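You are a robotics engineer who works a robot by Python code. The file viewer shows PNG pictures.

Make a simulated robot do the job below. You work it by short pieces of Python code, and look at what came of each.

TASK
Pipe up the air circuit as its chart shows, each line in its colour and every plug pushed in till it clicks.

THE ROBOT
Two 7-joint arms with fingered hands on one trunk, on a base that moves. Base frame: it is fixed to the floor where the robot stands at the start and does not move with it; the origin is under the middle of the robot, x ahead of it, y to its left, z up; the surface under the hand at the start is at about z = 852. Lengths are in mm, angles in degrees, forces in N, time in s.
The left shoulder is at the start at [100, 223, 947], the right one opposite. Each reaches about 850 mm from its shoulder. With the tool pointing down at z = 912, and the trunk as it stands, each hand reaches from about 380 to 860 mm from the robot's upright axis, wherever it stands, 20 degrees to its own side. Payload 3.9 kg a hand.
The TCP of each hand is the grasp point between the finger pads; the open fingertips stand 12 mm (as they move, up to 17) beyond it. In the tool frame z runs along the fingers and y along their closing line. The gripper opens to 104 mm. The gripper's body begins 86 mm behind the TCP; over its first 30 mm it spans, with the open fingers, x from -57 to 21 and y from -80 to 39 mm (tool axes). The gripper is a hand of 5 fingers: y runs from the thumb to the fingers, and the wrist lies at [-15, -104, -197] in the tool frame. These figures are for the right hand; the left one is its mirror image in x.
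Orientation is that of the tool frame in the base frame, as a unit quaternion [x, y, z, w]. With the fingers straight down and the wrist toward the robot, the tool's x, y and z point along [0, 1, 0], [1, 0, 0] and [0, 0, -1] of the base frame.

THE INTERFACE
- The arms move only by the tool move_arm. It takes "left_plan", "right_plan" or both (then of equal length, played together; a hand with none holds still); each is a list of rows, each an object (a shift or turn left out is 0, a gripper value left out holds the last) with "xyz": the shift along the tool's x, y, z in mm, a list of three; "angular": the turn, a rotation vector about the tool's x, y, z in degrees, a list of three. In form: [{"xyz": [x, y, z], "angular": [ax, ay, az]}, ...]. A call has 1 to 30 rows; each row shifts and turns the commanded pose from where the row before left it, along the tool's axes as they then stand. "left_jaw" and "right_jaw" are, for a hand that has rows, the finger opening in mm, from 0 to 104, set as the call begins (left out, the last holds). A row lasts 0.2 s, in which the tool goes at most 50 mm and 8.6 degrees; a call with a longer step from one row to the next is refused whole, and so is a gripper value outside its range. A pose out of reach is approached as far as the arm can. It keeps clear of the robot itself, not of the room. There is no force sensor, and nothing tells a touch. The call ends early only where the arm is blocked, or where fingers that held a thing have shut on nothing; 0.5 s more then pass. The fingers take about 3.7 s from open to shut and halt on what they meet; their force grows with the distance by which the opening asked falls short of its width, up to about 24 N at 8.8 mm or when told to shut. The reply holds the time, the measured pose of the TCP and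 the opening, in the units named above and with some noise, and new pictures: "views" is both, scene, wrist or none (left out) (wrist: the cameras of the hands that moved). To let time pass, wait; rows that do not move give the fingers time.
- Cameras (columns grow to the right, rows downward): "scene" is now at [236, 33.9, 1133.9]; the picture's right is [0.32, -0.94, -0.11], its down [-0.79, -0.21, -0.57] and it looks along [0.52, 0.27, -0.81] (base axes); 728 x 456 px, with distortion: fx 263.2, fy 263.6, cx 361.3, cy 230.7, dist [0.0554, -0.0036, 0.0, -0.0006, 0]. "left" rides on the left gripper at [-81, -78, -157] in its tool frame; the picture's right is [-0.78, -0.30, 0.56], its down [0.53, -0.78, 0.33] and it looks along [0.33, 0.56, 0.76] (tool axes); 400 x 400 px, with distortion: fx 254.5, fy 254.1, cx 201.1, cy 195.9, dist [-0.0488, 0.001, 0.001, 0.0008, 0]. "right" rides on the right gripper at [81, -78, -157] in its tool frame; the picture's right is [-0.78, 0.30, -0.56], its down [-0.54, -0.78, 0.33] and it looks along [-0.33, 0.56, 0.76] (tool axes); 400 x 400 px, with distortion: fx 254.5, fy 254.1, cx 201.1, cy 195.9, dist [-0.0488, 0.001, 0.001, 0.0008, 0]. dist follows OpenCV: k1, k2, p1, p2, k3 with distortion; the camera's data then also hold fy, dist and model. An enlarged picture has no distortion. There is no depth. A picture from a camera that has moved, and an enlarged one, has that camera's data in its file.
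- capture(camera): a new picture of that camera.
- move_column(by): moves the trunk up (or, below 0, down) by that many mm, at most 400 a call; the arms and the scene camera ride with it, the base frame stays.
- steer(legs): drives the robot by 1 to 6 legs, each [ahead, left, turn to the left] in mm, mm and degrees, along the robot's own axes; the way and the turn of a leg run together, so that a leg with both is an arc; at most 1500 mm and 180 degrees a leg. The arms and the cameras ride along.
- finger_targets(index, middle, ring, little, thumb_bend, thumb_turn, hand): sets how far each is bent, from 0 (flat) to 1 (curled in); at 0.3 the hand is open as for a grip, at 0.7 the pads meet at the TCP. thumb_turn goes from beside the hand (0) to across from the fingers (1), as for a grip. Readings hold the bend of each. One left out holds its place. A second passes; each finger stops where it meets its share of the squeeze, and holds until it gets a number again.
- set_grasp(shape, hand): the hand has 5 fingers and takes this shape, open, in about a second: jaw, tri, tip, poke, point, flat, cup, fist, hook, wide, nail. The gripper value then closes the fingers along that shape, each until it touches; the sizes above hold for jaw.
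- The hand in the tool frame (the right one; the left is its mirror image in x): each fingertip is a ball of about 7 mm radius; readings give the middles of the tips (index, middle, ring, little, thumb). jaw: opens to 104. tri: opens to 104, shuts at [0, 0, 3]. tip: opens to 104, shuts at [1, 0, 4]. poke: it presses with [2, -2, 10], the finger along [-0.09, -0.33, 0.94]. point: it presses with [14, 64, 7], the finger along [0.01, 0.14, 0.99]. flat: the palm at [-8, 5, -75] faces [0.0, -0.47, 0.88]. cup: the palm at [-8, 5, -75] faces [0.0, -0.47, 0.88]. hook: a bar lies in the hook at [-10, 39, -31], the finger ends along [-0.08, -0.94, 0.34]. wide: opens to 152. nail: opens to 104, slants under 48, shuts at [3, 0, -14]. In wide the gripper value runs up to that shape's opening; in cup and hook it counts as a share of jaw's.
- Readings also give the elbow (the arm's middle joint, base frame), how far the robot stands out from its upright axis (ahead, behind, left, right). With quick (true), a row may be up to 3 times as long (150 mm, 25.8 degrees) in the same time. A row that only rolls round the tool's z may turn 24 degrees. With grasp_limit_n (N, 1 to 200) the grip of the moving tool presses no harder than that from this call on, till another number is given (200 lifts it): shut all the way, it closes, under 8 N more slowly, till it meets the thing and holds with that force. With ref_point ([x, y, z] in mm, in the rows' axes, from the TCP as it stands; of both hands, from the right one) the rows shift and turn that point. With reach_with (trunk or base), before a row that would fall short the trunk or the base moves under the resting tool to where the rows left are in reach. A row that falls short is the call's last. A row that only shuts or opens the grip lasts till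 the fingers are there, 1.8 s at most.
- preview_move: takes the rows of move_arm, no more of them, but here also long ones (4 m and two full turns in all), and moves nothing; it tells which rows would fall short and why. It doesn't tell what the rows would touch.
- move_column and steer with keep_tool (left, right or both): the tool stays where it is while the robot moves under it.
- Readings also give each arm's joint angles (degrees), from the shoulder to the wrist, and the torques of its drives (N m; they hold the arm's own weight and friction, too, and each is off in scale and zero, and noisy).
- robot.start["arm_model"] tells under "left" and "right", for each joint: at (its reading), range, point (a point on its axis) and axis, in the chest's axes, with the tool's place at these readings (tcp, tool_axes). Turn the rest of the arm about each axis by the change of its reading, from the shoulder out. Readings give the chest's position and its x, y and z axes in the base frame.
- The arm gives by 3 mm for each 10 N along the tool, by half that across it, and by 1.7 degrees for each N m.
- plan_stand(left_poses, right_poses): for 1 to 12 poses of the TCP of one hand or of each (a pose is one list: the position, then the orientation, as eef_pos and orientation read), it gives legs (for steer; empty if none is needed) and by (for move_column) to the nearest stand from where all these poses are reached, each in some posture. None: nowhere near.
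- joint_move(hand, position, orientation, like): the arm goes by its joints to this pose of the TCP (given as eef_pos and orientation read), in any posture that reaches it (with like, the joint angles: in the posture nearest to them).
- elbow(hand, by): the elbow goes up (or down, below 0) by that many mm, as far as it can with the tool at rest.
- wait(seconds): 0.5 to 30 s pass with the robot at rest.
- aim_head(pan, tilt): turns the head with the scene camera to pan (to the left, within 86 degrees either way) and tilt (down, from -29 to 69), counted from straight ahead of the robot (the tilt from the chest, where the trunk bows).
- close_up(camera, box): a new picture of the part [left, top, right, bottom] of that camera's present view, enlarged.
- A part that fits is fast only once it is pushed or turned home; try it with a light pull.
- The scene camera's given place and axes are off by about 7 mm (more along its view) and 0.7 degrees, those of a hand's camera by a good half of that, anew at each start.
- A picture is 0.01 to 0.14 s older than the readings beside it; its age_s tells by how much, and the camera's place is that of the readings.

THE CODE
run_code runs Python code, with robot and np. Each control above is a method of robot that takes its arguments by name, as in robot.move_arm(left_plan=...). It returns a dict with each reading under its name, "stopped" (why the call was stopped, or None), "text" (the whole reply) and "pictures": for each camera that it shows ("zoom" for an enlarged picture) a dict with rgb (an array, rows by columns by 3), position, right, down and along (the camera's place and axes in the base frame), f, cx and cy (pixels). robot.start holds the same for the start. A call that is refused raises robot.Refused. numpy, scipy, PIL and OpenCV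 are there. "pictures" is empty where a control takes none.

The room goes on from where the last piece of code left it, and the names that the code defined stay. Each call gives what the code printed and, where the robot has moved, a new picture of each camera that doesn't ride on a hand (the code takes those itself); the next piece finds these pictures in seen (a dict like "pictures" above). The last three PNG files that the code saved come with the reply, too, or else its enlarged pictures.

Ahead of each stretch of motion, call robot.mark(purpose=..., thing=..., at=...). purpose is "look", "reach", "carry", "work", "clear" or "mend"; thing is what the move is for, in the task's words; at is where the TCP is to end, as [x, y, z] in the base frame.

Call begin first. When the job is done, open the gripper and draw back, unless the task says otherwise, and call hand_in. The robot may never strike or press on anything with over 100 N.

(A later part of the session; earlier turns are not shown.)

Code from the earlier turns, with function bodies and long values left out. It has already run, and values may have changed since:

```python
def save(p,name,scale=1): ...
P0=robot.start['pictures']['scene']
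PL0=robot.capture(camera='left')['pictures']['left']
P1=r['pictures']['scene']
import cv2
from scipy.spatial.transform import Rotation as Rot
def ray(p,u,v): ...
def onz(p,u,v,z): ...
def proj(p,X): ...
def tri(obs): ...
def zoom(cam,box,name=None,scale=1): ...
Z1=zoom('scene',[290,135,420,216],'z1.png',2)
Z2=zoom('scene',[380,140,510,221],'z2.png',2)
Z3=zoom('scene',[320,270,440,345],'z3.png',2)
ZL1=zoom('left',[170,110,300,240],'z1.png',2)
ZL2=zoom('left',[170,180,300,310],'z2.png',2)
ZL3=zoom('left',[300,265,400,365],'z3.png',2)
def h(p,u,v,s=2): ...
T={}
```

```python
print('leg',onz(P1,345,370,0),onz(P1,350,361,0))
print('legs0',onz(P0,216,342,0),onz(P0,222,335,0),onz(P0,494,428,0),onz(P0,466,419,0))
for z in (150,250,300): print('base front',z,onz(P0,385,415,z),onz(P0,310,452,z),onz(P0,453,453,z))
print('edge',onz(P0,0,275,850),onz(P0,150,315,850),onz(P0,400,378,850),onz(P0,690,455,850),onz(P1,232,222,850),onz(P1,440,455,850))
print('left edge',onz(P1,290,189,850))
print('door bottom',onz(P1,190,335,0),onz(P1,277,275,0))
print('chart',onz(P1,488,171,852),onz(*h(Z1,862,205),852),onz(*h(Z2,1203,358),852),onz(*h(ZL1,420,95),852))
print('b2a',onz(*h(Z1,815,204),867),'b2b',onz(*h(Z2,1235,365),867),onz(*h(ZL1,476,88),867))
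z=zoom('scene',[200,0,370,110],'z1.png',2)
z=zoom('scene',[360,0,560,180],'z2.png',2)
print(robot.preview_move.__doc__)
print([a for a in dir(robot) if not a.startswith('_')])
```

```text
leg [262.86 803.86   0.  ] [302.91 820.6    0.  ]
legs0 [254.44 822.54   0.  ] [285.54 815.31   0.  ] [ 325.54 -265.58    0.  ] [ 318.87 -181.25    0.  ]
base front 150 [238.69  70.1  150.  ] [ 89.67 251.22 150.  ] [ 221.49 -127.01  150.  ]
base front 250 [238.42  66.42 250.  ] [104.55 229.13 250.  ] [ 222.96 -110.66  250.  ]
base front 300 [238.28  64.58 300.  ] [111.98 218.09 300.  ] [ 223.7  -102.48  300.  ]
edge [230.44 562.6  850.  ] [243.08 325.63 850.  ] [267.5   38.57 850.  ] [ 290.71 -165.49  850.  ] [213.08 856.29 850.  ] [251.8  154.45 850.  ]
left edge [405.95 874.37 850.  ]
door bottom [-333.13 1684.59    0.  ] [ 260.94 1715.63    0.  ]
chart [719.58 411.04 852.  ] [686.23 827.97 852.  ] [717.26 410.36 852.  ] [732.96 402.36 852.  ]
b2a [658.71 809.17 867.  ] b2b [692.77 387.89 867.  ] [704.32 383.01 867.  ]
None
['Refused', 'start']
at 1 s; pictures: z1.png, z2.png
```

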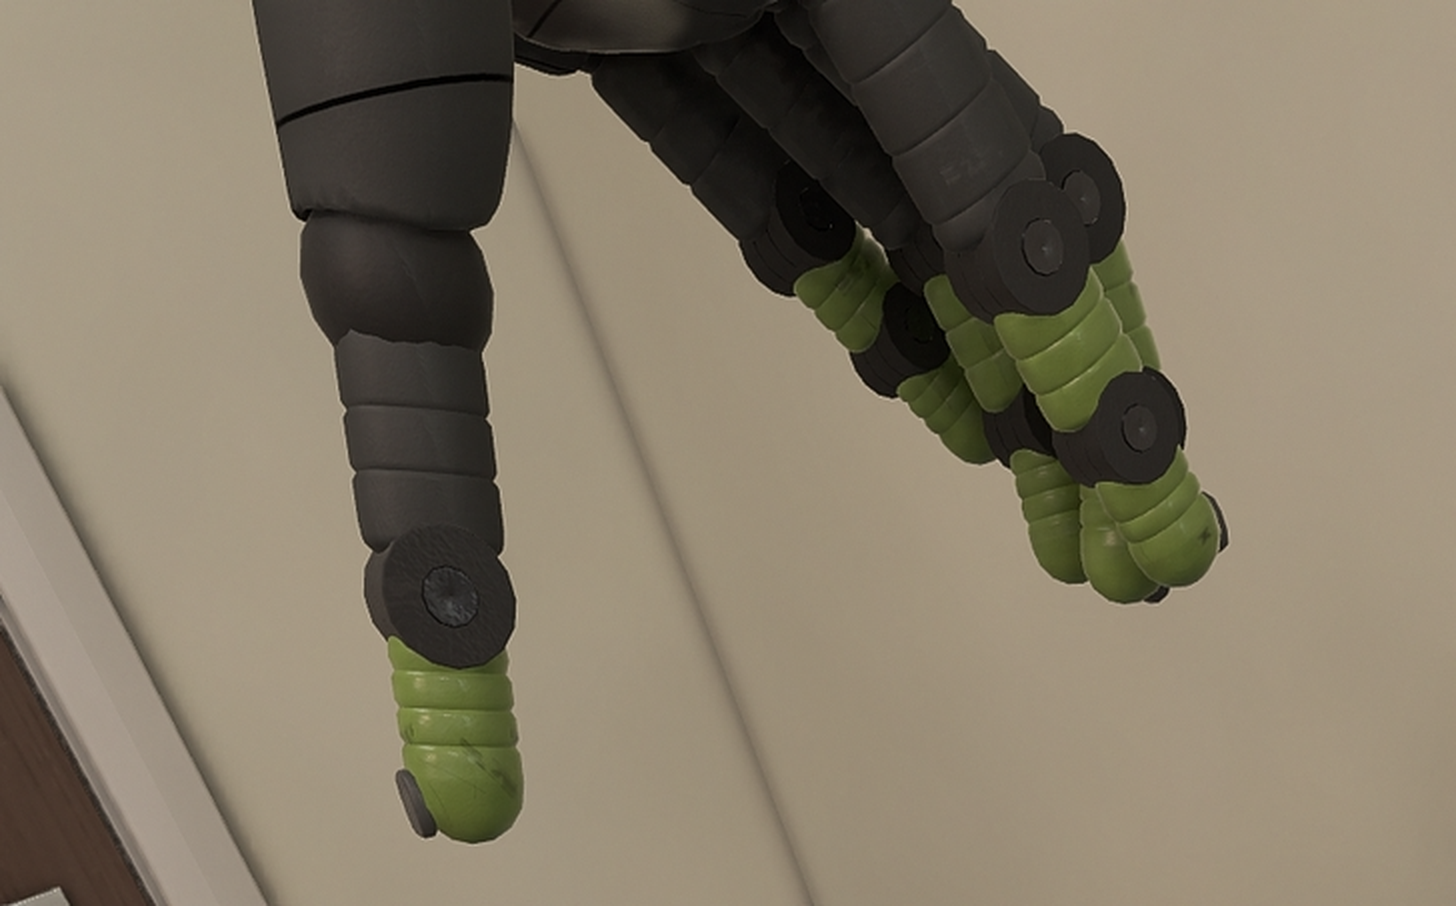

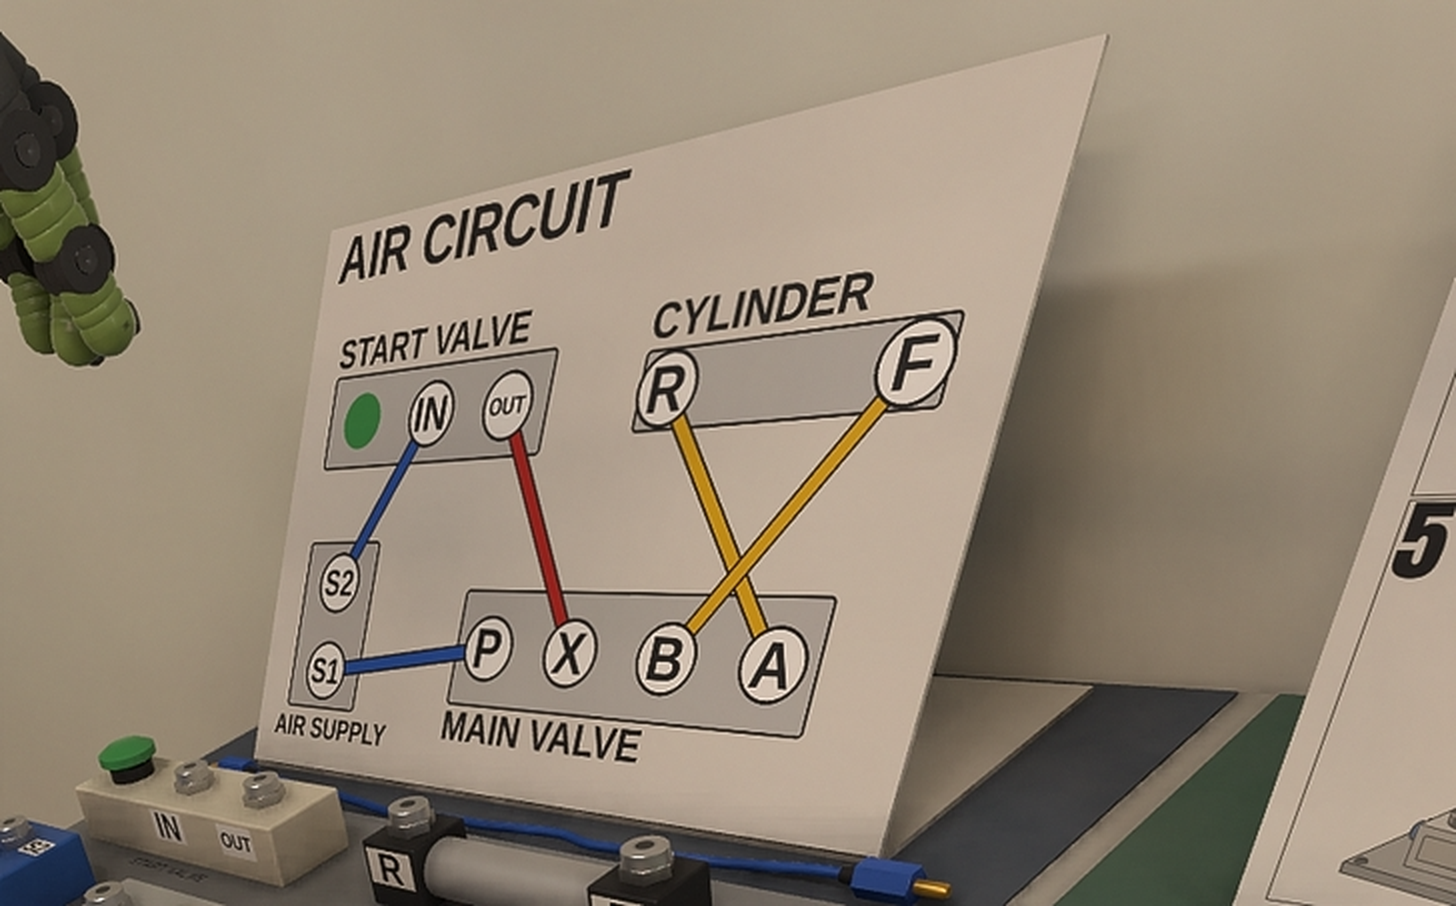

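```python
from scipy.optimize import least_squares
import time
AM=robot.start['arm_model']
ARM={}
for s in ('left','right'):
    m=AM[s]; ax=np.array(m['axis']); ax/=np.linalg.norm(ax,axis=1)[:,None]
    ARM[s]=dict(at=np.array(m['at']),rng=np.array(m['range']),pt=np.array(m['point']),ax=ax,tcp=np.array(m['tcp']),R=Rot.from_matrix(np.array(m['tool_axes']).T).as_matrix())
    ARM[s]['K']=np.array([[[0,-a[2],a[1]],[a[2],0,-a[0]],[-a[1],a[0],0]] for a in ax]); ARM[s]['K2']=ARM[s]['K']@ARM[s]['K']
def fkb(s,Q):
    A=ARM[s]; Q=np.atleast_2d(Q); n=len(Q); d=np.radians(Q-A['at'])
    R=np.tile(np.eye(3),(n,1,1)); t=np.zeros((n,3)); pts=[];axs=[]
    for i in range(7):
        pts.append(R@A['pt'][i]+t); axs.append(R@A['ax'][i])
        Ri=np.eye(3)+np.sin(d[:,i])[:,None,None]*A['K'][i]+(1-np.cos(d[:,i]))[:,None,None]*A['K2'][i]
        ti=A['pt'][i]-Ri@A['pt'][i]
        t=t+np.einsum('nij,nj->ni',R,ti); R=R@Ri
    return R@A['tcp']+t,R@A['R'],np.stack(pts,1),np.stack(axs,1)
def ikb(s,p,Rm,Q0,it=60,center=0.0):
    A=ARM[s]; Q=np.array(np.atleast_2d(Q0),float); lo,hi=A['rng'].T
    for k in range(it):
        P,R,pts,axs=fkb(s,Q)
        e=np.concatenate([(p-P)/300,Rot.from_matrix(Rm@R.transpose(0,2,1)).as_rotvec()],1)
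        J=np.concatenate([np.cross(axs,P[:,None]-pts)/300,axs],2).transpose(0,2,1)
        Ji=J.transpose(0,2,1)@np.linalg.inv(J@J.transpose(0,2,1)+2e-3*np.eye(6))
        dq=np.einsum('nij,nj->ni',Ji,e)
        if center and k<it-8:
            g=np.exp(-(Q-lo)/12)-np.exp(-(hi-Q)/12)
            dq+=center*np.einsum('nij,nj->ni',np.eye(7)-Ji@J,g)
        m=np.abs(dq).max(1,keepdims=True); dq*=np.minimum(1,0.35/np.maximum(m,1e-9))
        Q=np.clip(Q+np.degrees(dq),lo,hi)
    P,R,pts,axs=fkb(s,Q)
    err=np.linalg.norm(p-P,axis=1)+3*np.degrees(np.linalg.norm(Rot.from_matrix(Rm@R.transpose(0,2,1)).as_rotvec(),axis=1))
    return Q,err,np.minimum(Q-lo,hi-Q).min(1),pts
rng=np.random.default_rng(0)
def Rz(a): return Rot.from_euler('z',a,degrees=True).as_matrix()
def Ry(a): return Rot.from_euler('y',a,degrees=True).as_matrix()
def Rx(a): return Rot.from_euler('x',a,degrees=True).as_matrix()
R0=np.array([[0,1,0],[1,0,0],[0,0,-1.]])
SG={'left':1,'right':-1}
def Rpick(s,yaw,al=45): return Rz(yaw)@Rx(SG[s]*al)@R0   # tool z leans toward the plug tip (outward)
def Rins(s,yaw,al=45): return Rz(yaw)@Rx(-SG[s]*(90-al))@R0
def best(s,p,Rm,cp,cR,n=24):
    lo,hi=ARM[s]['rng'].T
    Q,err,mar,pts=ikb(s,cR.T@(np.array(p)-cp),cR.T@Rm,np.vstack([ARM[s]['at'],lo+(hi-lo)*rng.uniform(.1,.9,(n,7))]),it=50,center=0.4)
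    out=[]
    for br in (1,-1):
        ok=(err<2)&(Q[:,5]*np.sign(ARM[s]['at'][5])*br>0)
        if ok.any():
            i=np.argmax(np.where(ok,mar,-1)); out.append((round(mar[i]),Q[i].round().astype(int).tolist(),(cR@pts[i,3]+cp).round().astype(int).tolist()))
        else: out.append(None)
    return out
print(Rpick('left',0)[:,2],Rins('left',0)[:,2])
t=time.time()
for bx,cz in ((-120,1200),(-120,1080)):
    cR=Rz(4.3); cp=np.array([bx,550,cz]); print('---',bx,cz)
    for nm,s,p,Rm in [('b1L','left',(368,735,860),Rpick('left',10)),('b1R','right',(445,312,860),Rpick('right',10)),('y1L','left',(262,808,860),Rpick('left',7)),('y1R','right',(313,370,860),Rpick('right',7)),('b2L','left',(668,820,860),Rpick('left',4)),('b2R','right',(701,390,860),Rpick('right',4)),
      ('S1','left',(449,775,922),Rins('left',4)),('S1_45','left',(449,775,922),Rins('left',45)),('P','right',(477,644,922),Rins('right',4)),('P_45','right',(477,644,922),Rins('right',-45)),('IN','right',(587,726,922),Rins('right',4)),('X90','left',(481,583,922),Rins('left',80)),('F','right',(610,435,922),Rins('right',4))]:
        print(nm,best(s,p,Rm,cp,cR))
print(time.time()-t)
```

```text
[ 0.    0.71 -0.71] [ 0.   -0.71 -0.71]
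--- -120 1200
b1L [(16, [88, 9, -124, 92, 49, -99, 83], [224, 833, 1180]), (18, [90, 8, -127, 92, -128, 97, -95], [225, 825, 1191])]
b1R [(14, [90, 32, -126, 99, -150, 83, -111], [233, 191, 1187]), (28, [81, 36, -114, 99, 24, -87, 61], [219, 172, 1150])]
y1L [(22, [0, 0, -25, 120, -52, -93, -4], [-78, 764, 873]), (5, [-5, -14, -17, 120, 121, 81, 167], [-100, 691, 883])]
y1R [(14, [92, 19, -133, 119, -139, 101, -86], [256, 257, 1200]), (23, [3, 1, -28, 119, -49, -92, -5], [-32, 337, 873])]
b2L [None, None]
b2R [None, None]
S1 [(56, [35, 41, -31, 88, 74, -50, 31], [45, 994, 1005]), (27, [53, 53, -63, 88, -91, 32, -145], [58, 1036, 1082])]
S1_45 [(35, [61, 52, -82, 109, 15, -57, 135], [74, 1034, 1100]), None]
P [(31, [68, 25, -84, 83, -133, 32, -91], [228, 230, 1089]), (47, [61, 24, -73, 83, 46, -37, 80], [215, 235, 1056])]
P_45 [(18, [92, 3, -121, 88, -146, 72, -6], [263, 351, 1202]), (30, [56, 8, -74, 88, 1, -85, 136], [211, 323, 1022])]
IN [(15, [74, -8, -82, 22, -82, 26, -149], [240, 415, 1113]), (15, [76, -8, -94, 22, 112, -24, 29], [242, 416, 1122])]
X90 [(15, [41, -8, -51, 78, -28, -100, 132], [128, 730, 968]), (20, [90, -3, -118, 78, -134, 91, 4], [229, 762, 1189])]
F [(16, [88, 26, -127, 42, 5, 29, 156], [245, 224, 1176]), (40, [69, 28, -71, 42, 114, -39, 5], [225, 211, 1099])]
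--- -120 1080
b1L [(18, [109, 9, -125, 101, 66, -97, 81], [210, 832, 1175]), (18, [109, 9, -126, 101, -114, 97, -99], [210, 831, 1177])]
b1R [(25, [103, 37, -121, 108, -139, 88, -121], [214, 165, 1133]), (25, [99, 39, -115, 108, 38, -90, 56], [213, 157, 1114])]
y1L [(13, [115, 22, -132, 131, 61, -100, 95], [178, 903, 1201]), (13, [115, 22, -132, 131, -119, 100, -85], [178, 902, 1202])]
y1R [(15, [114, 21, -131, 129, -122, 99, -90], [231, 250, 1197]), (15, [114, 21, -130, 129, 57, -99, 90], [232, 248, 1194])]
b2L [None, None]
b2R [None, None]
S1 [(49, [58, 53, -50, 95, 84, -50, 45], [66, 1039, 981]), (37, [62, 55, -56, 95, -94, 47, -135], [65, 1045, 996])]
S1_45 [(28, [42, 38, -32, 116, 24, -81, 98], [75, 980, 894]), (17, [72, 54, -73, 116, -147, 67, -56], [80, 1042, 1023])]
P [(44, [85, 27, -88, 89, -120, 38, -89], [243, 218, 1055]), (50, [84, 27, -87, 89, 60, -39, 90], [243, 219, 1049])]
P_45 [(30, [105, 7, -114, 94, -133, 75, -14], [254, 332, 1159]), (21, [75, 10, -77, 94, 20, -94, 138], [253, 317, 998])]
IN [(22, [88, -1, -93, 38, -83, 31, -129], [260, 377, 1067]), (22, [88, -1, -94, 38, 98, -31, 51], [260, 377, 1069])]
X90 [(6, [48, -14, -41, 85, -33, -109, 116], [152, 698, 882]), (21, [106, -2, -116, 85, -120, 92, 0], [219, 770, 1165])]
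F [(14, [76, 32, -62, 52, -83, 49, -158], [227, 193, 1017]), (50, [79, 33, -70, 52, 104, -46, 21], [228, 188, 1030])]
0.6526966094970703
at 1 s; pictures: none, as the robot has not moved
```

```python
for z in (ZL1,ZL2,ZL3,Z1,Z2,Z3): print(z['position'],np.array(z['along'])*1000)
PORT=dict(S1=(449,775),S2=(498,778),IN=(587,726),OUT=(591,668),P=(477,644),X=(481,583),B=(485,521),A=(489,460),R=(601,564),F=(610,435))
PORT={k:np.array([*v,910.5]) for k,v in PORT.items()}
SZ={'scene':(728,456),'left':(400,400),'right':(400,400)}
def zoom_at(cam,uv,k=6):
    W,H=SZ[cam]; w,hh=W/k,H/k
    l=np.clip(uv[0]-w/2,0,W-w); t=np.clip(uv[1]-hh/2,0,H-hh)
    return zoom(cam,[l,t,l+w,t+hh])
def find_hole(z,X,search=14):
    # dark ellipse of about 7 mm near the projection of X
    g=cv2.GaussianBlur(z['rgb'].astype(np.float32).mean(2),(0,0),0.8)
    th=np.linspace(0,2*np.pi,40,endpoint=False); c=proj(z,X)[0]
    ring=lambda r: proj(z,X+r*np.stack([np.cos(th),np.sin(th),0*th],1))-c
    r1,r2=ring(3.6),ring(7.5); n=int(np.abs(r2).max())+2
    def mk(r):
        m=np.zeros(((2*n+1)*4,(2*n+1)*4),np.uint8); cv2.fillPoly(m,[np.round(((r+n+0.5)*4-0.5)*16).astype(np.int32)],255,shift=4)
        return cv2.resize(m.astype(np.float32)/255,(2*n+1,2*n+1),interpolation=cv2.INTER_AREA)
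    m1,m2=mk(r1),mk(r2)
    if 2*n+1>=min(g.shape): return None
    res=cv2.matchTemplate(g,(1-m1).astype(np.float32),cv2.TM_CCOEFF_NORMED,mask=(m2>0.5).astype(np.float32))
    res[~np.isfinite(res)]=0
    yy,xx=np.mgrid[:res.shape[0],:res.shape[1]]
    rad=search*z['f']/((X-z['position'])@z['along'])
    res=np.where((xx+n-c[0])**2+(yy+n-c[1])**2<rad**2,res,0)
    j,i=np.unravel_index(np.argmax(res),res.shape)
    if not(0<i<res.shape[1]-1 and 0<j<res.shape[0]-1): return None
    sp=lambda a,b,c_: 0.5*(a-c_)/(a-2*b+c_-1e-9)
    return np.array([i+n+sp(*res[j,i-1:i+2]),j+n+sp(*res[j-1:j+2,i])]),float(res[j,i])
def campose(ps):
    pos=np.mean([p['position'] for p in ps],0)
    Rm=Rot.from_matrix([np.stack([p['right'],p['down'],p['along']],1) for p in ps]).mean().as_matrix()
    return pos,Rm
CAL={c:np.zeros(6) for c in SZ}
def fix(p,cam,pose=None):
    pos,Rm=pose if pose is not None else campose([p])
    c=CAL[cam]; R2=Rm@Rot.from_rotvec(np.radians(c[3:])).as_matrix()
    q=dict(p); q.update(position=pos+Rm@c[:3],right=R2[:,0],down=R2[:,1],along=R2[:,2]); return q
VIEWS=[]; STAND=0
def tile(ims,cols,size=None):
    ims=[cv2.resize(i,size,interpolation=cv2.INTER_CUBIC) if size else i for i in ims]
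    while len(ims)%cols: ims.append(np.zeros_like(ims[0]))
    return np.vstack([np.hstack(ims[i:i+cols]) for i in range(0,len(ims),cols)])
def survey(cam,names=None,search=14,thr=0.88,store=True):
    p=robot.capture(camera=cam)['pictures'][cam]; ps=[p]; obs={}; ims=[]; W,H=SZ[cam]; pf=fix(p,cam)
    for k in (names or PORT):
        X=PORT[k]; d=X-pf['position']
        if d@pf['along']<0.45*np.linalg.norm(d): continue
        uv=proj(pf,X)[0]
        if not(8<uv[0]<W-8 and 8<uv[1]<H-8): continue
        z=zoom_at(cam,uv,6 if np.linalg.norm(d)>260 else 4); ps.append(z); r=find_hole(fix(z,cam),X,search)
        if r is None: continue
        c,sc=r
        if sc>thr: obs[k]=np.array([(c[0]-z['cx'])/z['f'],(c[1]-z['cy'])/z['f']])
        im=cv2.resize(cv2.getRectSubPix(z['rgb'],(80,80),tuple(map(float,c))),(160,160),interpolation=cv2.INTER_CUBIC)
        cv2.circle(im,(80,80),2,(0,255,0) if sc>thr else (255,0,0),-1); cv2.putText(im,f'{cam[0]} {k} {sc:.2f}',(2,14),0,0.5,(255,255,0),1); ims.append(im)
    v=dict(cam=cam,pose=campose(ps),obs=obs,stand=STAND)
    if store and obs: VIEWS.append(v)
    return v,ims
v1,i1=survey('scene'); v2,i2=survey('left')
save(tile(i1+i2,7),'t.png')
```

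```text
[ 301.   363.1 1298.1] [ 553.7  331.6 -763.9]
[ 301.   363.1 1298.1] [ 553.7  331.6 -763.9]
[ 301.   363.1 1298.1] [ 553.7  331.6 -763.9]
[ 213.6   83.8 1163.1] [ 358.3  740.2 -568.9]
[ 213.6   83.8 1163.1] [ 358.3  740.2 -568.9]
[ 213.6   83.8 1163.1] [ 358.3  740.2 -568.9]
at 1 s; pictures: t.png
```

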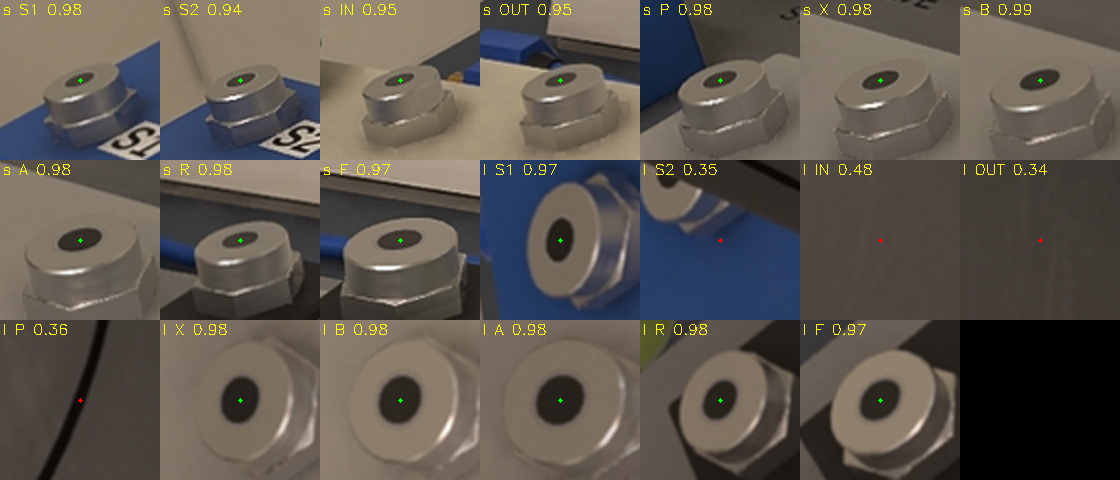

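```python
S=robot.start
def brief(r):
    print('t',r['time'],'stopped:',r['stopped'],'base',r['robot x, y, heading'],'chest',r['chest position'],'pitch',round(np.degrees(np.arcsin(-r['chest axes'][0][2])),1))
    for s in ('left','right'):
        print(' ',s,np.array(r[s+'_eef_pos']),'w',r[s+'_gripper_width'],'q',np.round(r[s+'_joint angles']),'elb',np.round(r[s+'_elbow']))
robot.mark(purpose='reach',thing='air circuit board',at=[320,1045,1140])
S=robot.steer(legs=[[-5,575,4.4]]); brief(S); STAND=1
v2,i2=survey('right',search=25); v1,i1=survey('scene',search=25)
S=robot.move_column(by=200,keep_tool='both'); brief(S)
S=robot.aim_head(pan=0,tilt=45); brief(S)
print(S['text'])
v3,i3=survey('scene',search=25)
save(tile(i1+i2+i3,10),'t.png')
```

```text
t 5.5 stopped: None base [-26.8, 587.9, 4.6] chest [34.8, 595.3, 959.4] pitch 18.6
  left [ 312.3 1060.2 1141.4] w 103.7 q [ 36. 121.  29.  86. 119. -97.  11.] elb [  -1. 1090. 1123.]
  right [ 403.4  652.5 1125. ] w 103.7 q [ 151.    8.  -68.   83.  -87.  114. -104.] elb [ 326.  364. 1172.]
t 9.1 stopped: None base [-26.8, 587.9, 4.6] chest [-44.5, 589.2, 1171.2] pitch 2.4
  left [ 311.6 1062.2 1141.9] w 103.7 q [ 33.  81.  10. 113.  83. -97.  21.] elb [  -7. 1140. 1141.]
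  right [ 403.   650.2 1123.8] w 103.7 q [ 116.   15.  -88.  105. -102.   92.  -91.] elb [ 308.  325. 1302.]
t 10.7 stopped: None base [-26.9, 587.9, 4.6] chest [-44.6, 589.1, 1171.2] pitch 2.4
  left [ 311.5 1062.1 1142.3] w 103.7 q [ 33.  81.  10. 113.  84. -97.  21.] elb [  -8. 1140. 1139.]
  right [ 403.2  650.9 1124. ] w 103.7 q [ 116.   15.  -88.  105. -102.   92.  -91.] elb [ 308.  322. 1301.]
time: 10.7
left_eef_pos: [311.5, 1062.1, 1142.3]
left_orientation: [0.679, 0.734, -0.001, 0.0]
left_gripper_width: 103.7
left_shape: jaw
left_bend: [0.3, 0.3, 0.3, 0.3, 0.3, 0.97]
left_fingertips: [[-6.2, 57.8, 3.4], [10.8, 59.4, 3.9], [27.7, 59.8, -0.2], [43.6, 57.0, -18.6], [-0.5, -58.2, 2.4]]
left_joint angles: [32.6, 81.3, 10.5, 112.9, 83.5, -96.7, 21.3]
left_joint torques: [6.32, 12.39, 4.66, -0.8, -0.23, 0.68, 0.11]
left_elbow: [-7.8, 1139.6, 1138.8]
right_eef_pos: [403.2, 650.9, 1124.0]
right_orientation: [0.678, 0.735, -0.002, 0.0]
right_gripper_width: 103.7
right_shape: jaw
right_bend: [0.3, 0.3, 0.3, 0.3, 0.3, 0.97]
right_fingertips: [[7.1, 58.1, 3.2], [-11.4, 58.4, 4.4], [-27.9, 58.7, 0.1], [-43.1, 56.9, -19.4], [-1.0, -58.9, 1.7]]
right_joint angles: [116.3, 15.4, -87.5, 104.8, -102.3, 92.2, -91.1]
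right_joint torques: [14.0, 0.54, 6.43, -1.21, -0.47, -0.02, 0.05]
right_elbow: [307.7, 321.9, 1301.3]
trunk travel left (down, up): [-289.0, 103.0]
robot x, y, heading: [-26.9, 587.9, 4.6]
stands out: [511.0, 375.0, 617.0, 342.0]
chest position: [-44.6, 589.1, 1171.2]
chest axes: [[0.996, 0.079, -0.042], [-0.0791, 0.9969, -0.0021], [0.0417, 0.0054, 0.9991]]
head pan, tilt: [0.0, 45.0]
at 11 s; pictures: scene, t.png
```

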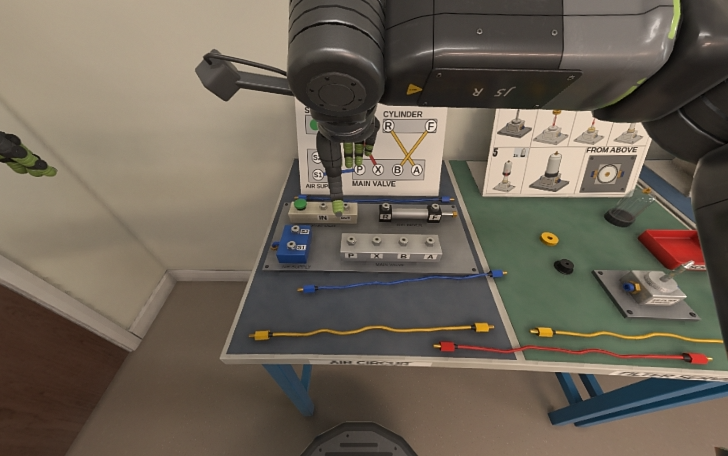

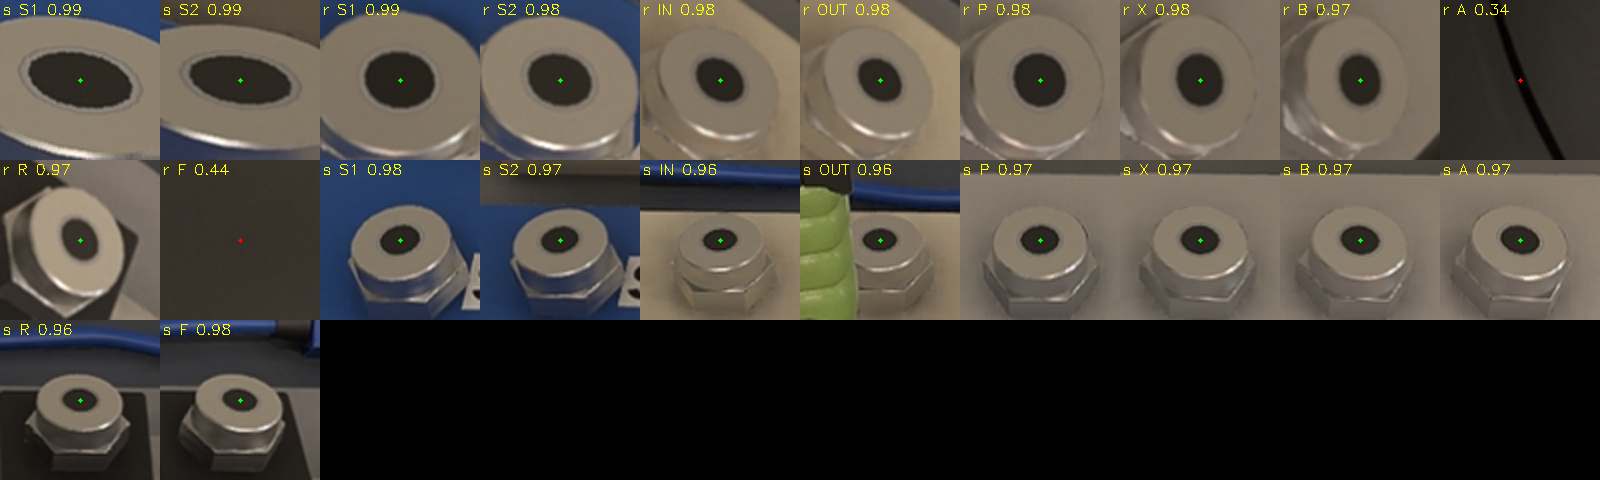

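```python
v,i1=survey('right',search=20); v,i2=survey('left',search=20)
NAMES=list(PORT); CAMS=list(SZ)
def bundle(verbose=True,sd_stand=(0.5,0.5,0.05)):
    ns=max(v['stand'] for v in VIEWS)+1; nv=len(VIEWS)
    x0=np.concatenate([np.concatenate([PORT[k][:2] for k in NAMES]),[PORT['A'][2]],np.concatenate([CAL[c] for c in CAMS]),np.zeros(3*ns)])
    pri={'scene':[5,5,8,.6,.6,.6],'left':[3,3,4.5,.35,.35,.35],'right':[3,3,4.5,.35,.35,.35]}
    def pred(x,v,dp=np.zeros(6)):
        P=np.c_[x[:20].reshape(10,2),np.full(10,x[20])][[NAMES.index(k) for k in v['obs']]]
        c=x[21:39].reshape(3,6)[CAMS.index(v['cam'])]+dp; st=x[39:].reshape(-1,3)[v['stand']]
        if v['stand']!=STAND: P=(P-[0,500,0])@Rz(st[2]).T+[st[0],500+st[1],0]
        pos,Rm=v['pose']; C=(P-pos-Rm@c[:3])@(Rm@Rot.from_rotvec(np.radians(c[3:])).as_matrix())
        return (C[:,:2]/C[:,2:]-np.array(list(v['obs'].values()))).ravel(),np.repeat(C[:,2],2)
    Ws=[]
    for v in VIEWS:
        e0,dep=pred(x0,v); sd=np.array([.25,.25,.25,.07,.07,.07]) if v['cam']!='scene' else np.array([.2,.2,.2,.04,.04,.04])
        J=np.stack([pred(x0,v,np.eye(6)[i]*sd[i])[0]-e0 for i in range(6)],1)
        Ws.append(np.linalg.inv(np.linalg.cholesky(J@J.T+np.diag((0.12/dep)**2+0.0002**2))))
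    def f(x):
        return np.concatenate([W@pred(x,v)[0] for W,v in zip(Ws,VIEWS)]+[x[21:39]/np.concatenate([pri[c] for c in CAMS]),x[39:]/np.tile(sd_stand,ns)])
    r=least_squares(f,x0,loss='soft_l1',f_scale=2.5); x=r.x; sd=np.sqrt(np.diag(np.linalg.inv(r.jac.T@r.jac)))
    for i,k in enumerate(NAMES): PORT[k]=np.array([x[2*i],x[2*i+1],x[20]])
    for i,c in enumerate(CAMS): CAL[c]=x[21+6*i:27+6*i]
    if verbose:
        print({k:PORT[k].round(1).tolist() for k in NAMES},'sd',sd[:2],sd[20])
        for i,c in enumerate(CAMS): print(c,CAL[c],sd[21+6*i:27+6*i])
        print('stands',x[39:],'cost',r.cost,len(r.fun))
        print([(v['cam'][0],len(v['obs']),round(float(np.sqrt(np.mean(np.prod(pred(x,v),0)**2))),2)) for v in VIEWS[-12:]])
bundle()
Z1=zoom('scene',[270,180,392,256],'z1.png',2)
Z2=zoom('scene',[365,170,487,246],'z2.png',2)
PR=robot.capture(camera='right')['pictures']['right']; save(PR,'r.png',2)
```

```text
{'S1': [453.2, 784.6, 910.7], 'S2': [503.0, 787.7, 910.7], 'IN': [594.5, 736.4, 910.7], 'OUT': [598.1, 676.5, 910.7], 'P': [479.7, 649.0, 910.7], 'X': [483.4, 589.2, 910.7], 'B': [487.4, 526.3, 910.7], 'A': [491.3, 464.4, 910.7], 'R': [604.8, 569.6, 910.7], 'F': [613.1, 438.9, 910.7]} sd [1.13 0.81] 2.278961775592718
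scene [ 3.86 -4.64  2.9   0.29  0.11 -0.09] [1.16 2.15 1.24 0.05 0.08 0.06]
left [-0.18  6.35 -0.3  -0.14 -0.42  0.42] [1.84 1.75 1.53 0.12 0.15 0.1 ]
right [-0.15 -0.75 -6.63  0.15  0.02  0.09] [1.93 1.59 1.34 0.13 0.14 0.09]
stands [0.07 0.03 0.   0.   0.   0.  ] cost 9.377613608890021 112
[('s', 10, 0.08), ('l', 6, 0.13), ('r', 8, 0.4), ('s', 2, 0.04), ('s', 10, 0.05), ('r', 8, 0.37)]
at 11 s; pictures: z1.png, z2.png, r.png
```

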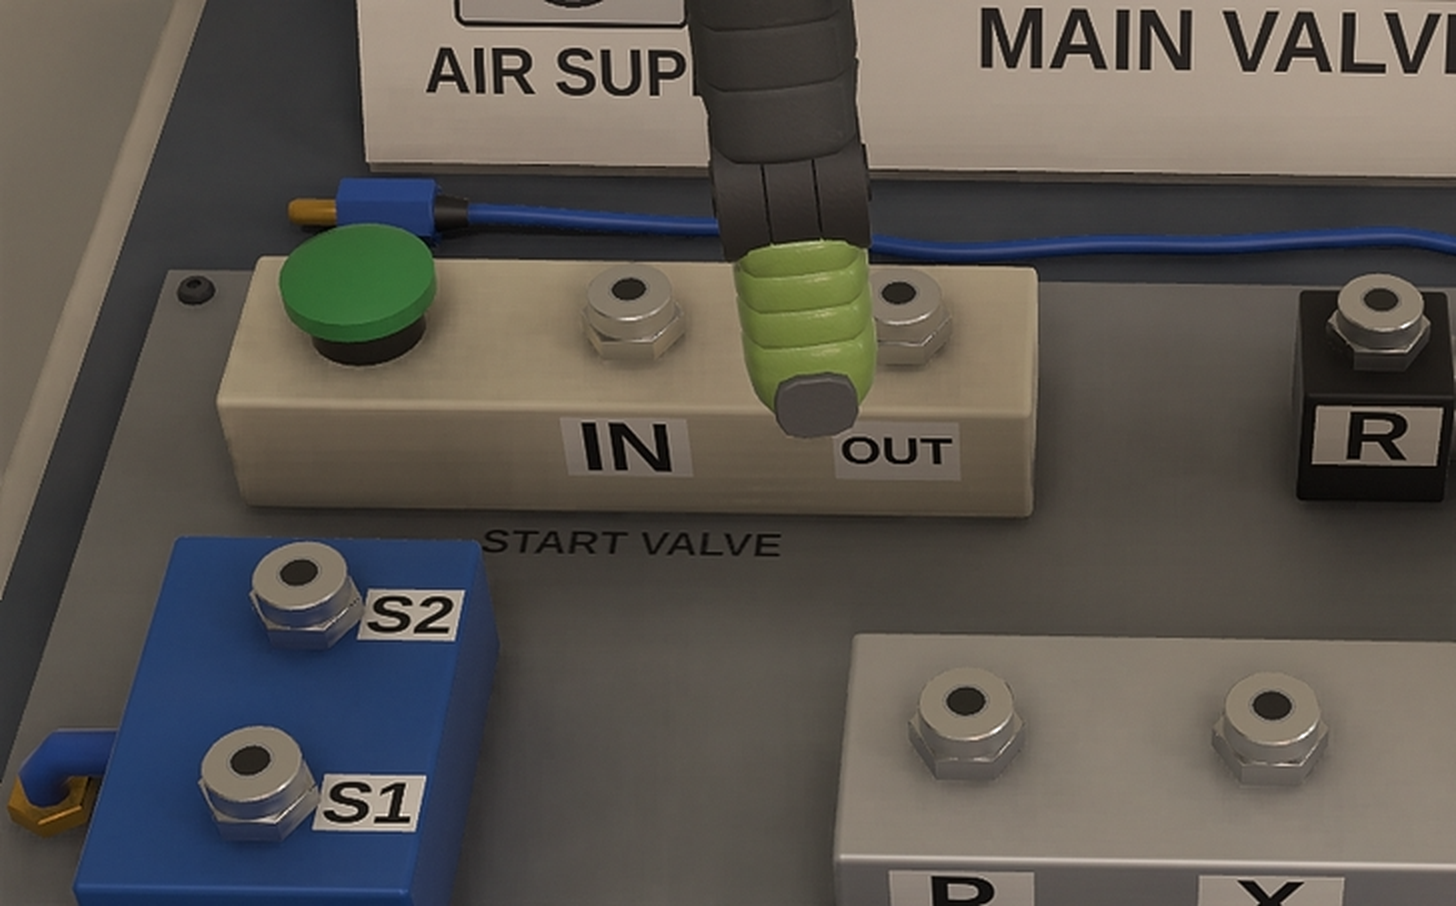

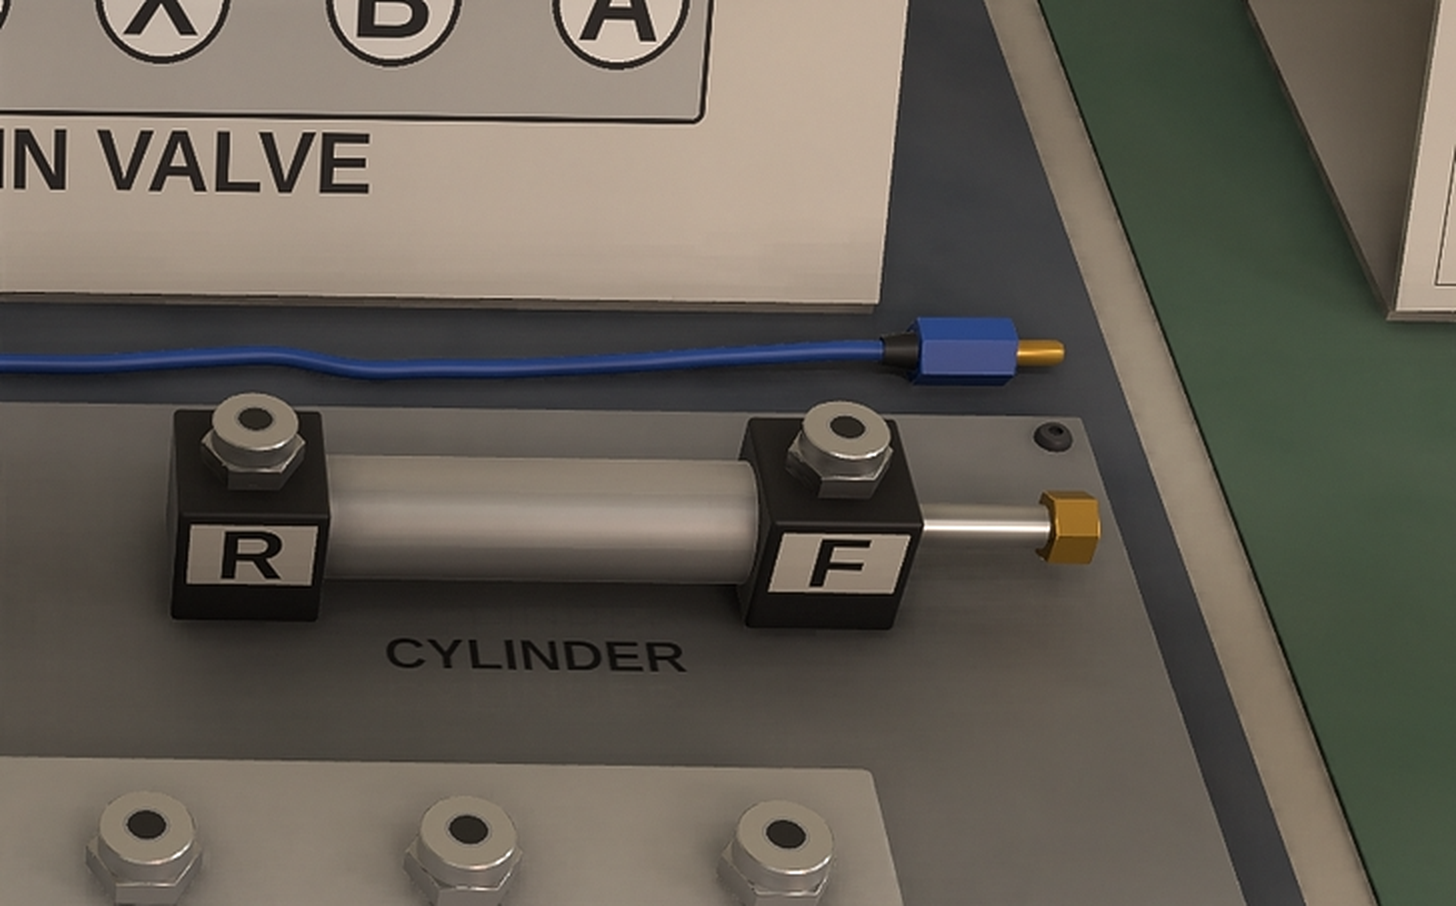

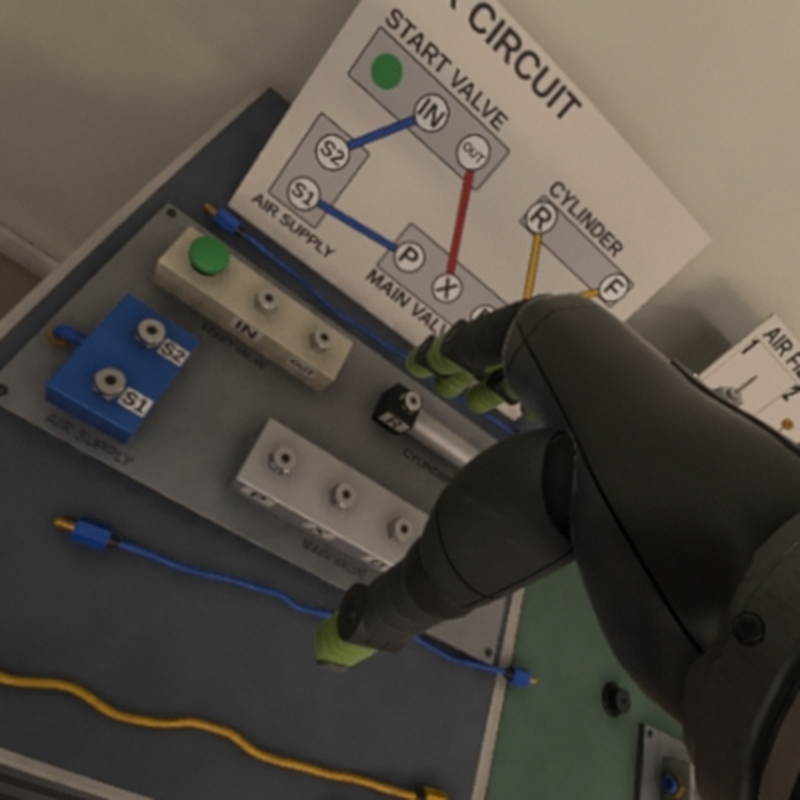

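```python
robot.mark(purpose='reach',thing='blue line plugs',at=[403,651,1124])
S=robot.set_grasp(shape='tip',hand='right')
S=robot.set_grasp(shape='tip',hand='left')
for s in SG: print(S[s+'_bend'],S[s+'_fingertips'],S[s+'_gripper_width'])
ZR1=zoom('right',[15,232,82,299],'z1.png',2)
ZR2=zoom('right',[78,76,145,143],'z2.png',2)
Z3=zoom('scene',[170,20,400,220],'z3.png',2)
```

```text
[0.31, 0.92, 0.94, 0.93, 0.3, 0.97] [[-1.4, 58.5, 3.7], [9.0, -2.0, -45.4], [24.5, -7.1, -53.1], [37.4, -8.9, -55.5], [-0.5, -58.2, 2.4]] 98.6
[0.3, 0.93, 0.95, 0.96, 0.3, 0.97] [[0.1, 58.6, 1.7], [-8.8, -3.9, -47.1], [-25.3, -7.6, -56.0], [-36.6, -7.9, -61.7], [0.1, -59.8, 2.5]] 104.0
at 13 s; pictures: scene, z1.png, z2.png, z3.png
```

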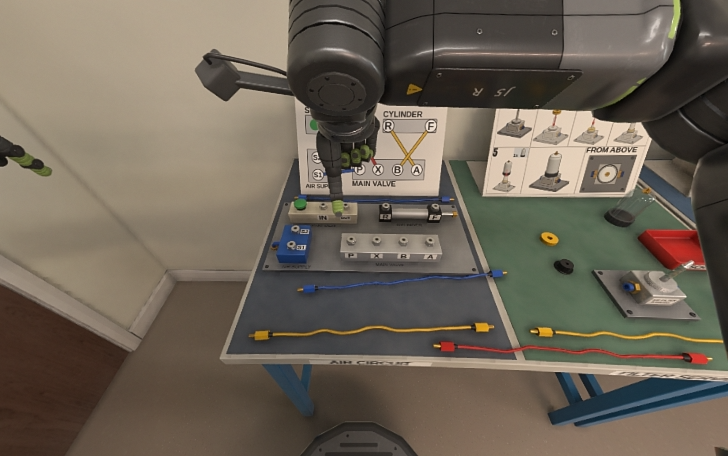

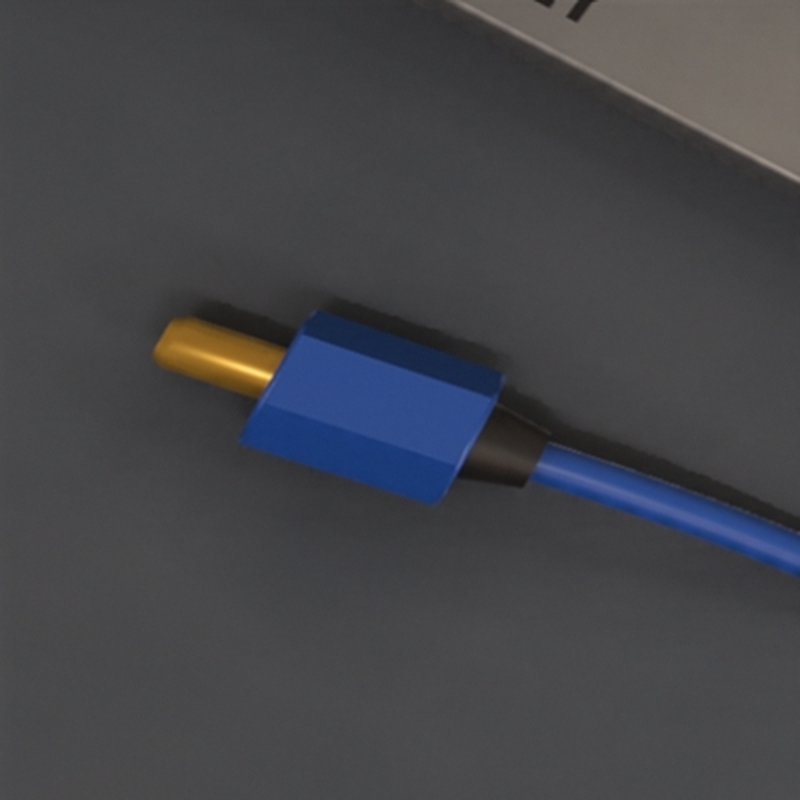

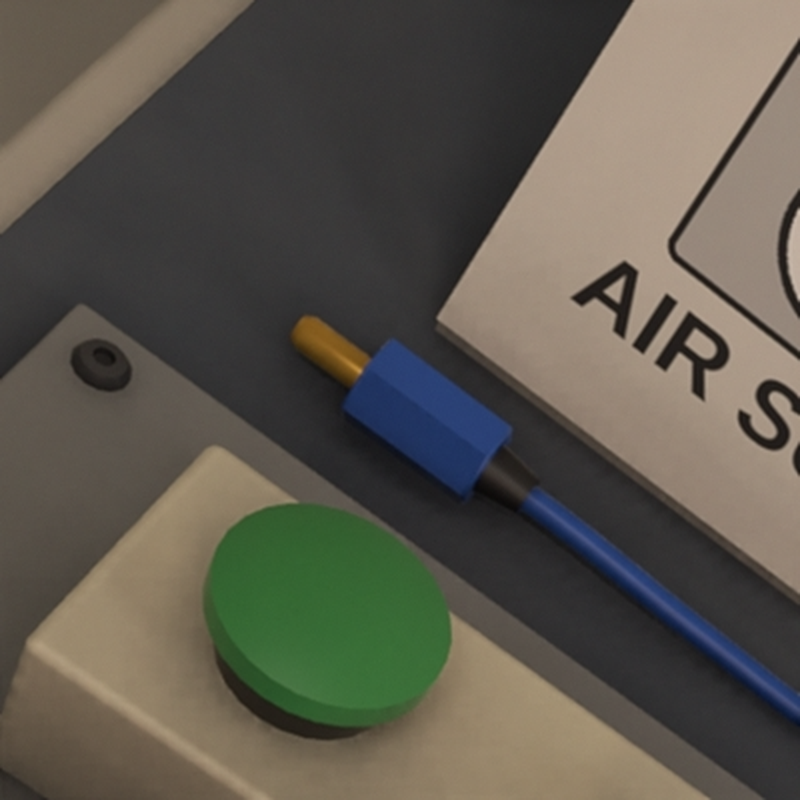

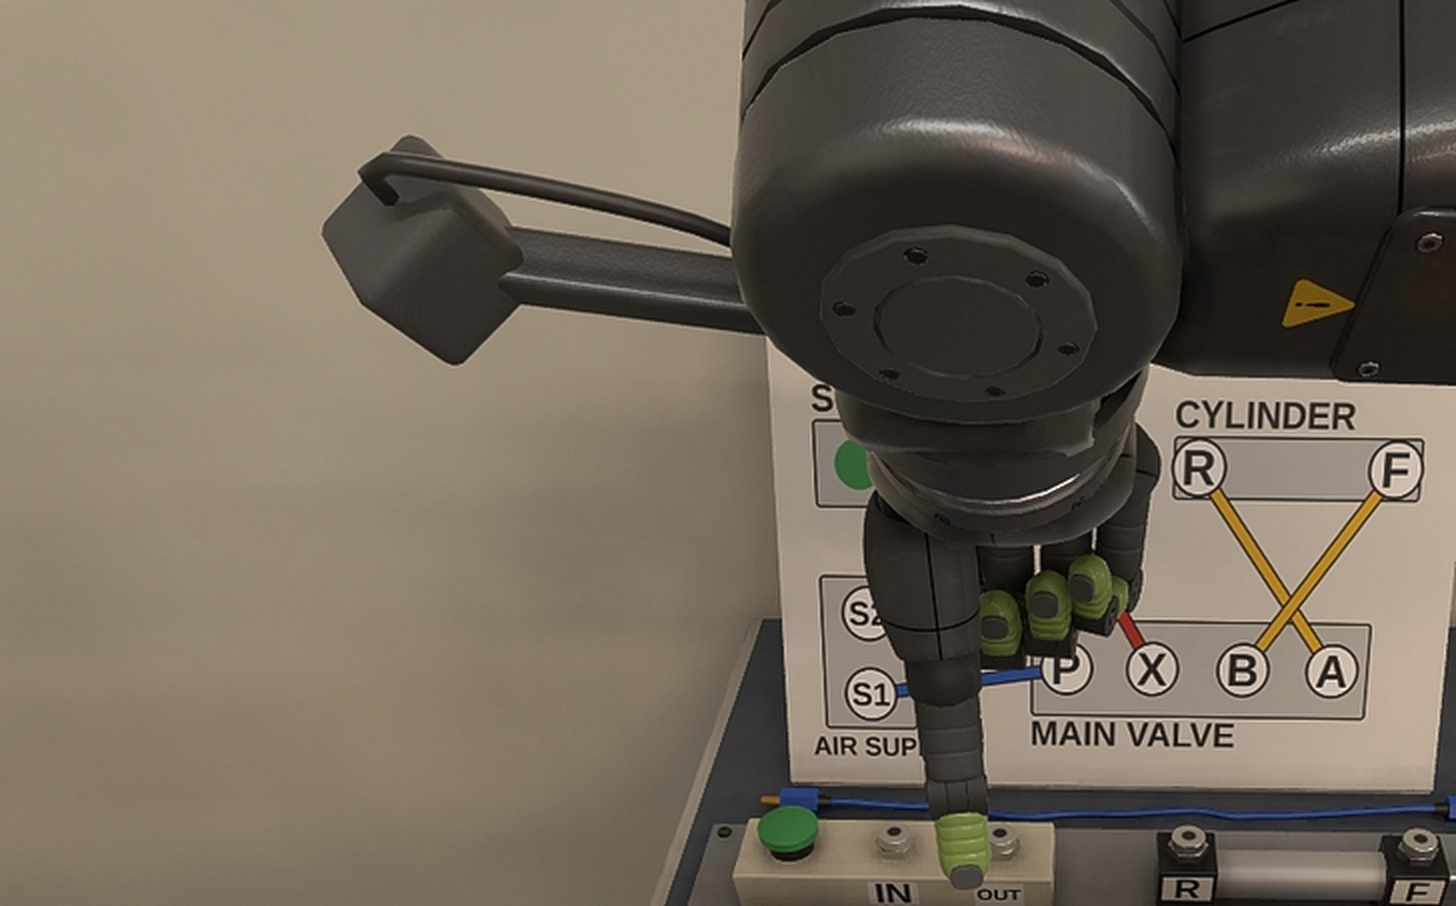

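```python
Z4=zoom_at('scene',(310,290)); save(Z4,'z1.png',2)
PS=robot.capture(camera='scene')['pictures']['scene']
fs=lambda p: fix(p,'scene'); fr=lambda p: fix(p,'right'); fl=lambda p: fix(p,'left')
TH=3.62
def toT(X): return Rz(-TH)@(np.array(X)-[0,0,0])
for nm,o in dict(chartBL=[h(fs(Z1),366,162),h(fr(ZR2),438,321)],button=[h(fs(Z1),357,268),h(fr(ZR2),327,602)],svBL=[h(fs(Z1),259,257),h(fr(ZR2),214,445)],svFL=[h(fs(Z1),218,400),h(fr(ZR2),28,644)],boardBL=[h(fs(Z1),167,269),h(fr(ZR2),81,304)],
   b2Ltop=[h(fs(Z1),340,179),h(fr(ZR2),392,339)],b2Ltop2=[h(fs(Z1),436,180),h(fr(ZR2),512,429)],b2Ltip=[h(fs(Z1),290,211),h(fr(ZR2),301,326)],
   cF=[(fs(PS),431,126),h(fr(PR),613,288),h(fl(PL0),332,135)],cR=[(fs(PS),388,125.5),h(fr(PR),541,216),h(fl(PL0),255,215)],cTR=[h(fr(PR),711,240),h(fl(PL0),286,18)],cBR=[h(fs(Z2),879,303),h(fl(ZL1),420,95)],
   b2Rtop=[h(fs(Z2),1012,318),h(fl(ZL1),492,53)],b2Rtip=[h(fs(Z2),1063,352),h(fl(ZL1),533,48)],rod=[h(fs(Z2),1072,520),h(fl(ZL1),576,205)]).items():
    X,e=tri(o); print(nm,X,e,'T',toT(X))
print({k:toT(v).round(1).tolist() for k,v in PORT.items()})
```

```text
chartBL [694.3  827.75 859.4 ] [0.07, 0.07] T [745.18 782.26 859.4 ]
button [589.98 796.54 915.54] [0.98, 0.98] T [639.09 757.7  915.54]
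svBL [612.78 827.23 897.43] [0.15, 0.15] T [663.79 786.89 897.43]
svFL [563.87 823.67 898.38] [0.38, 0.38] T [614.75 786.42 898.38]
boardBL [643.26 864.32 864.73] [0.08, 0.08] T [696.55 821.98 864.73]
b2Ltop [676.31 828.51 868.53] [0.02, 0.02] T [727.28 784.16 868.53]
b2Ltop2 [678.9  805.03 867.52] [0.24, 0.24] T [728.37 760.56 867.52]
b2Ltip [672.25 841.6  860.65] [0.11, 0.11] T [724.05 797.47 860.65]
cF [ 818.25  455.24 1026.86] [0.92, 0.77, 0.87] T [ 845.36  402.67 1026.86]
cR [ 810.51  576.26 1027.7 ] [0.78, 0.59, 0.41] T [ 845.27  523.94 1027.7 ]
cTR [ 872.38  418.81 1117.66] [0.1, 0.1] T [ 897.08  362.9  1117.66]
cBR [717.8  408.83 861.33] [0.45, 0.45] T [742.18 362.69 861.33]
b2Rtop [705.13 379.06 868.94] [0.48, 0.48] T [727.66 333.78 868.94]
b2Rtip [698.4  366.59 864.83] [0.18, 0.18] T [720.15 321.76 864.83]
rod [613.62 383.11 885.66] [0.34, 0.34] T [636.59 343.6  885.66]
{'S1': [501.8, 754.4, 910.7], 'S2': [551.7, 754.4, 910.7], 'IN': [639.8, 697.4, 910.7], 'OUT': [639.6, 637.4, 910.7], 'P': [519.7, 617.4, 910.7], 'X': [519.6, 557.5, 910.7], 'B': [519.6, 494.4, 910.7], 'A': [519.7, 432.5, 910.7], 'R': [639.6, 530.3, 910.7], 'F': [639.6, 399.4, 910.7]}
at 13 s; pictures: z1.png
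```

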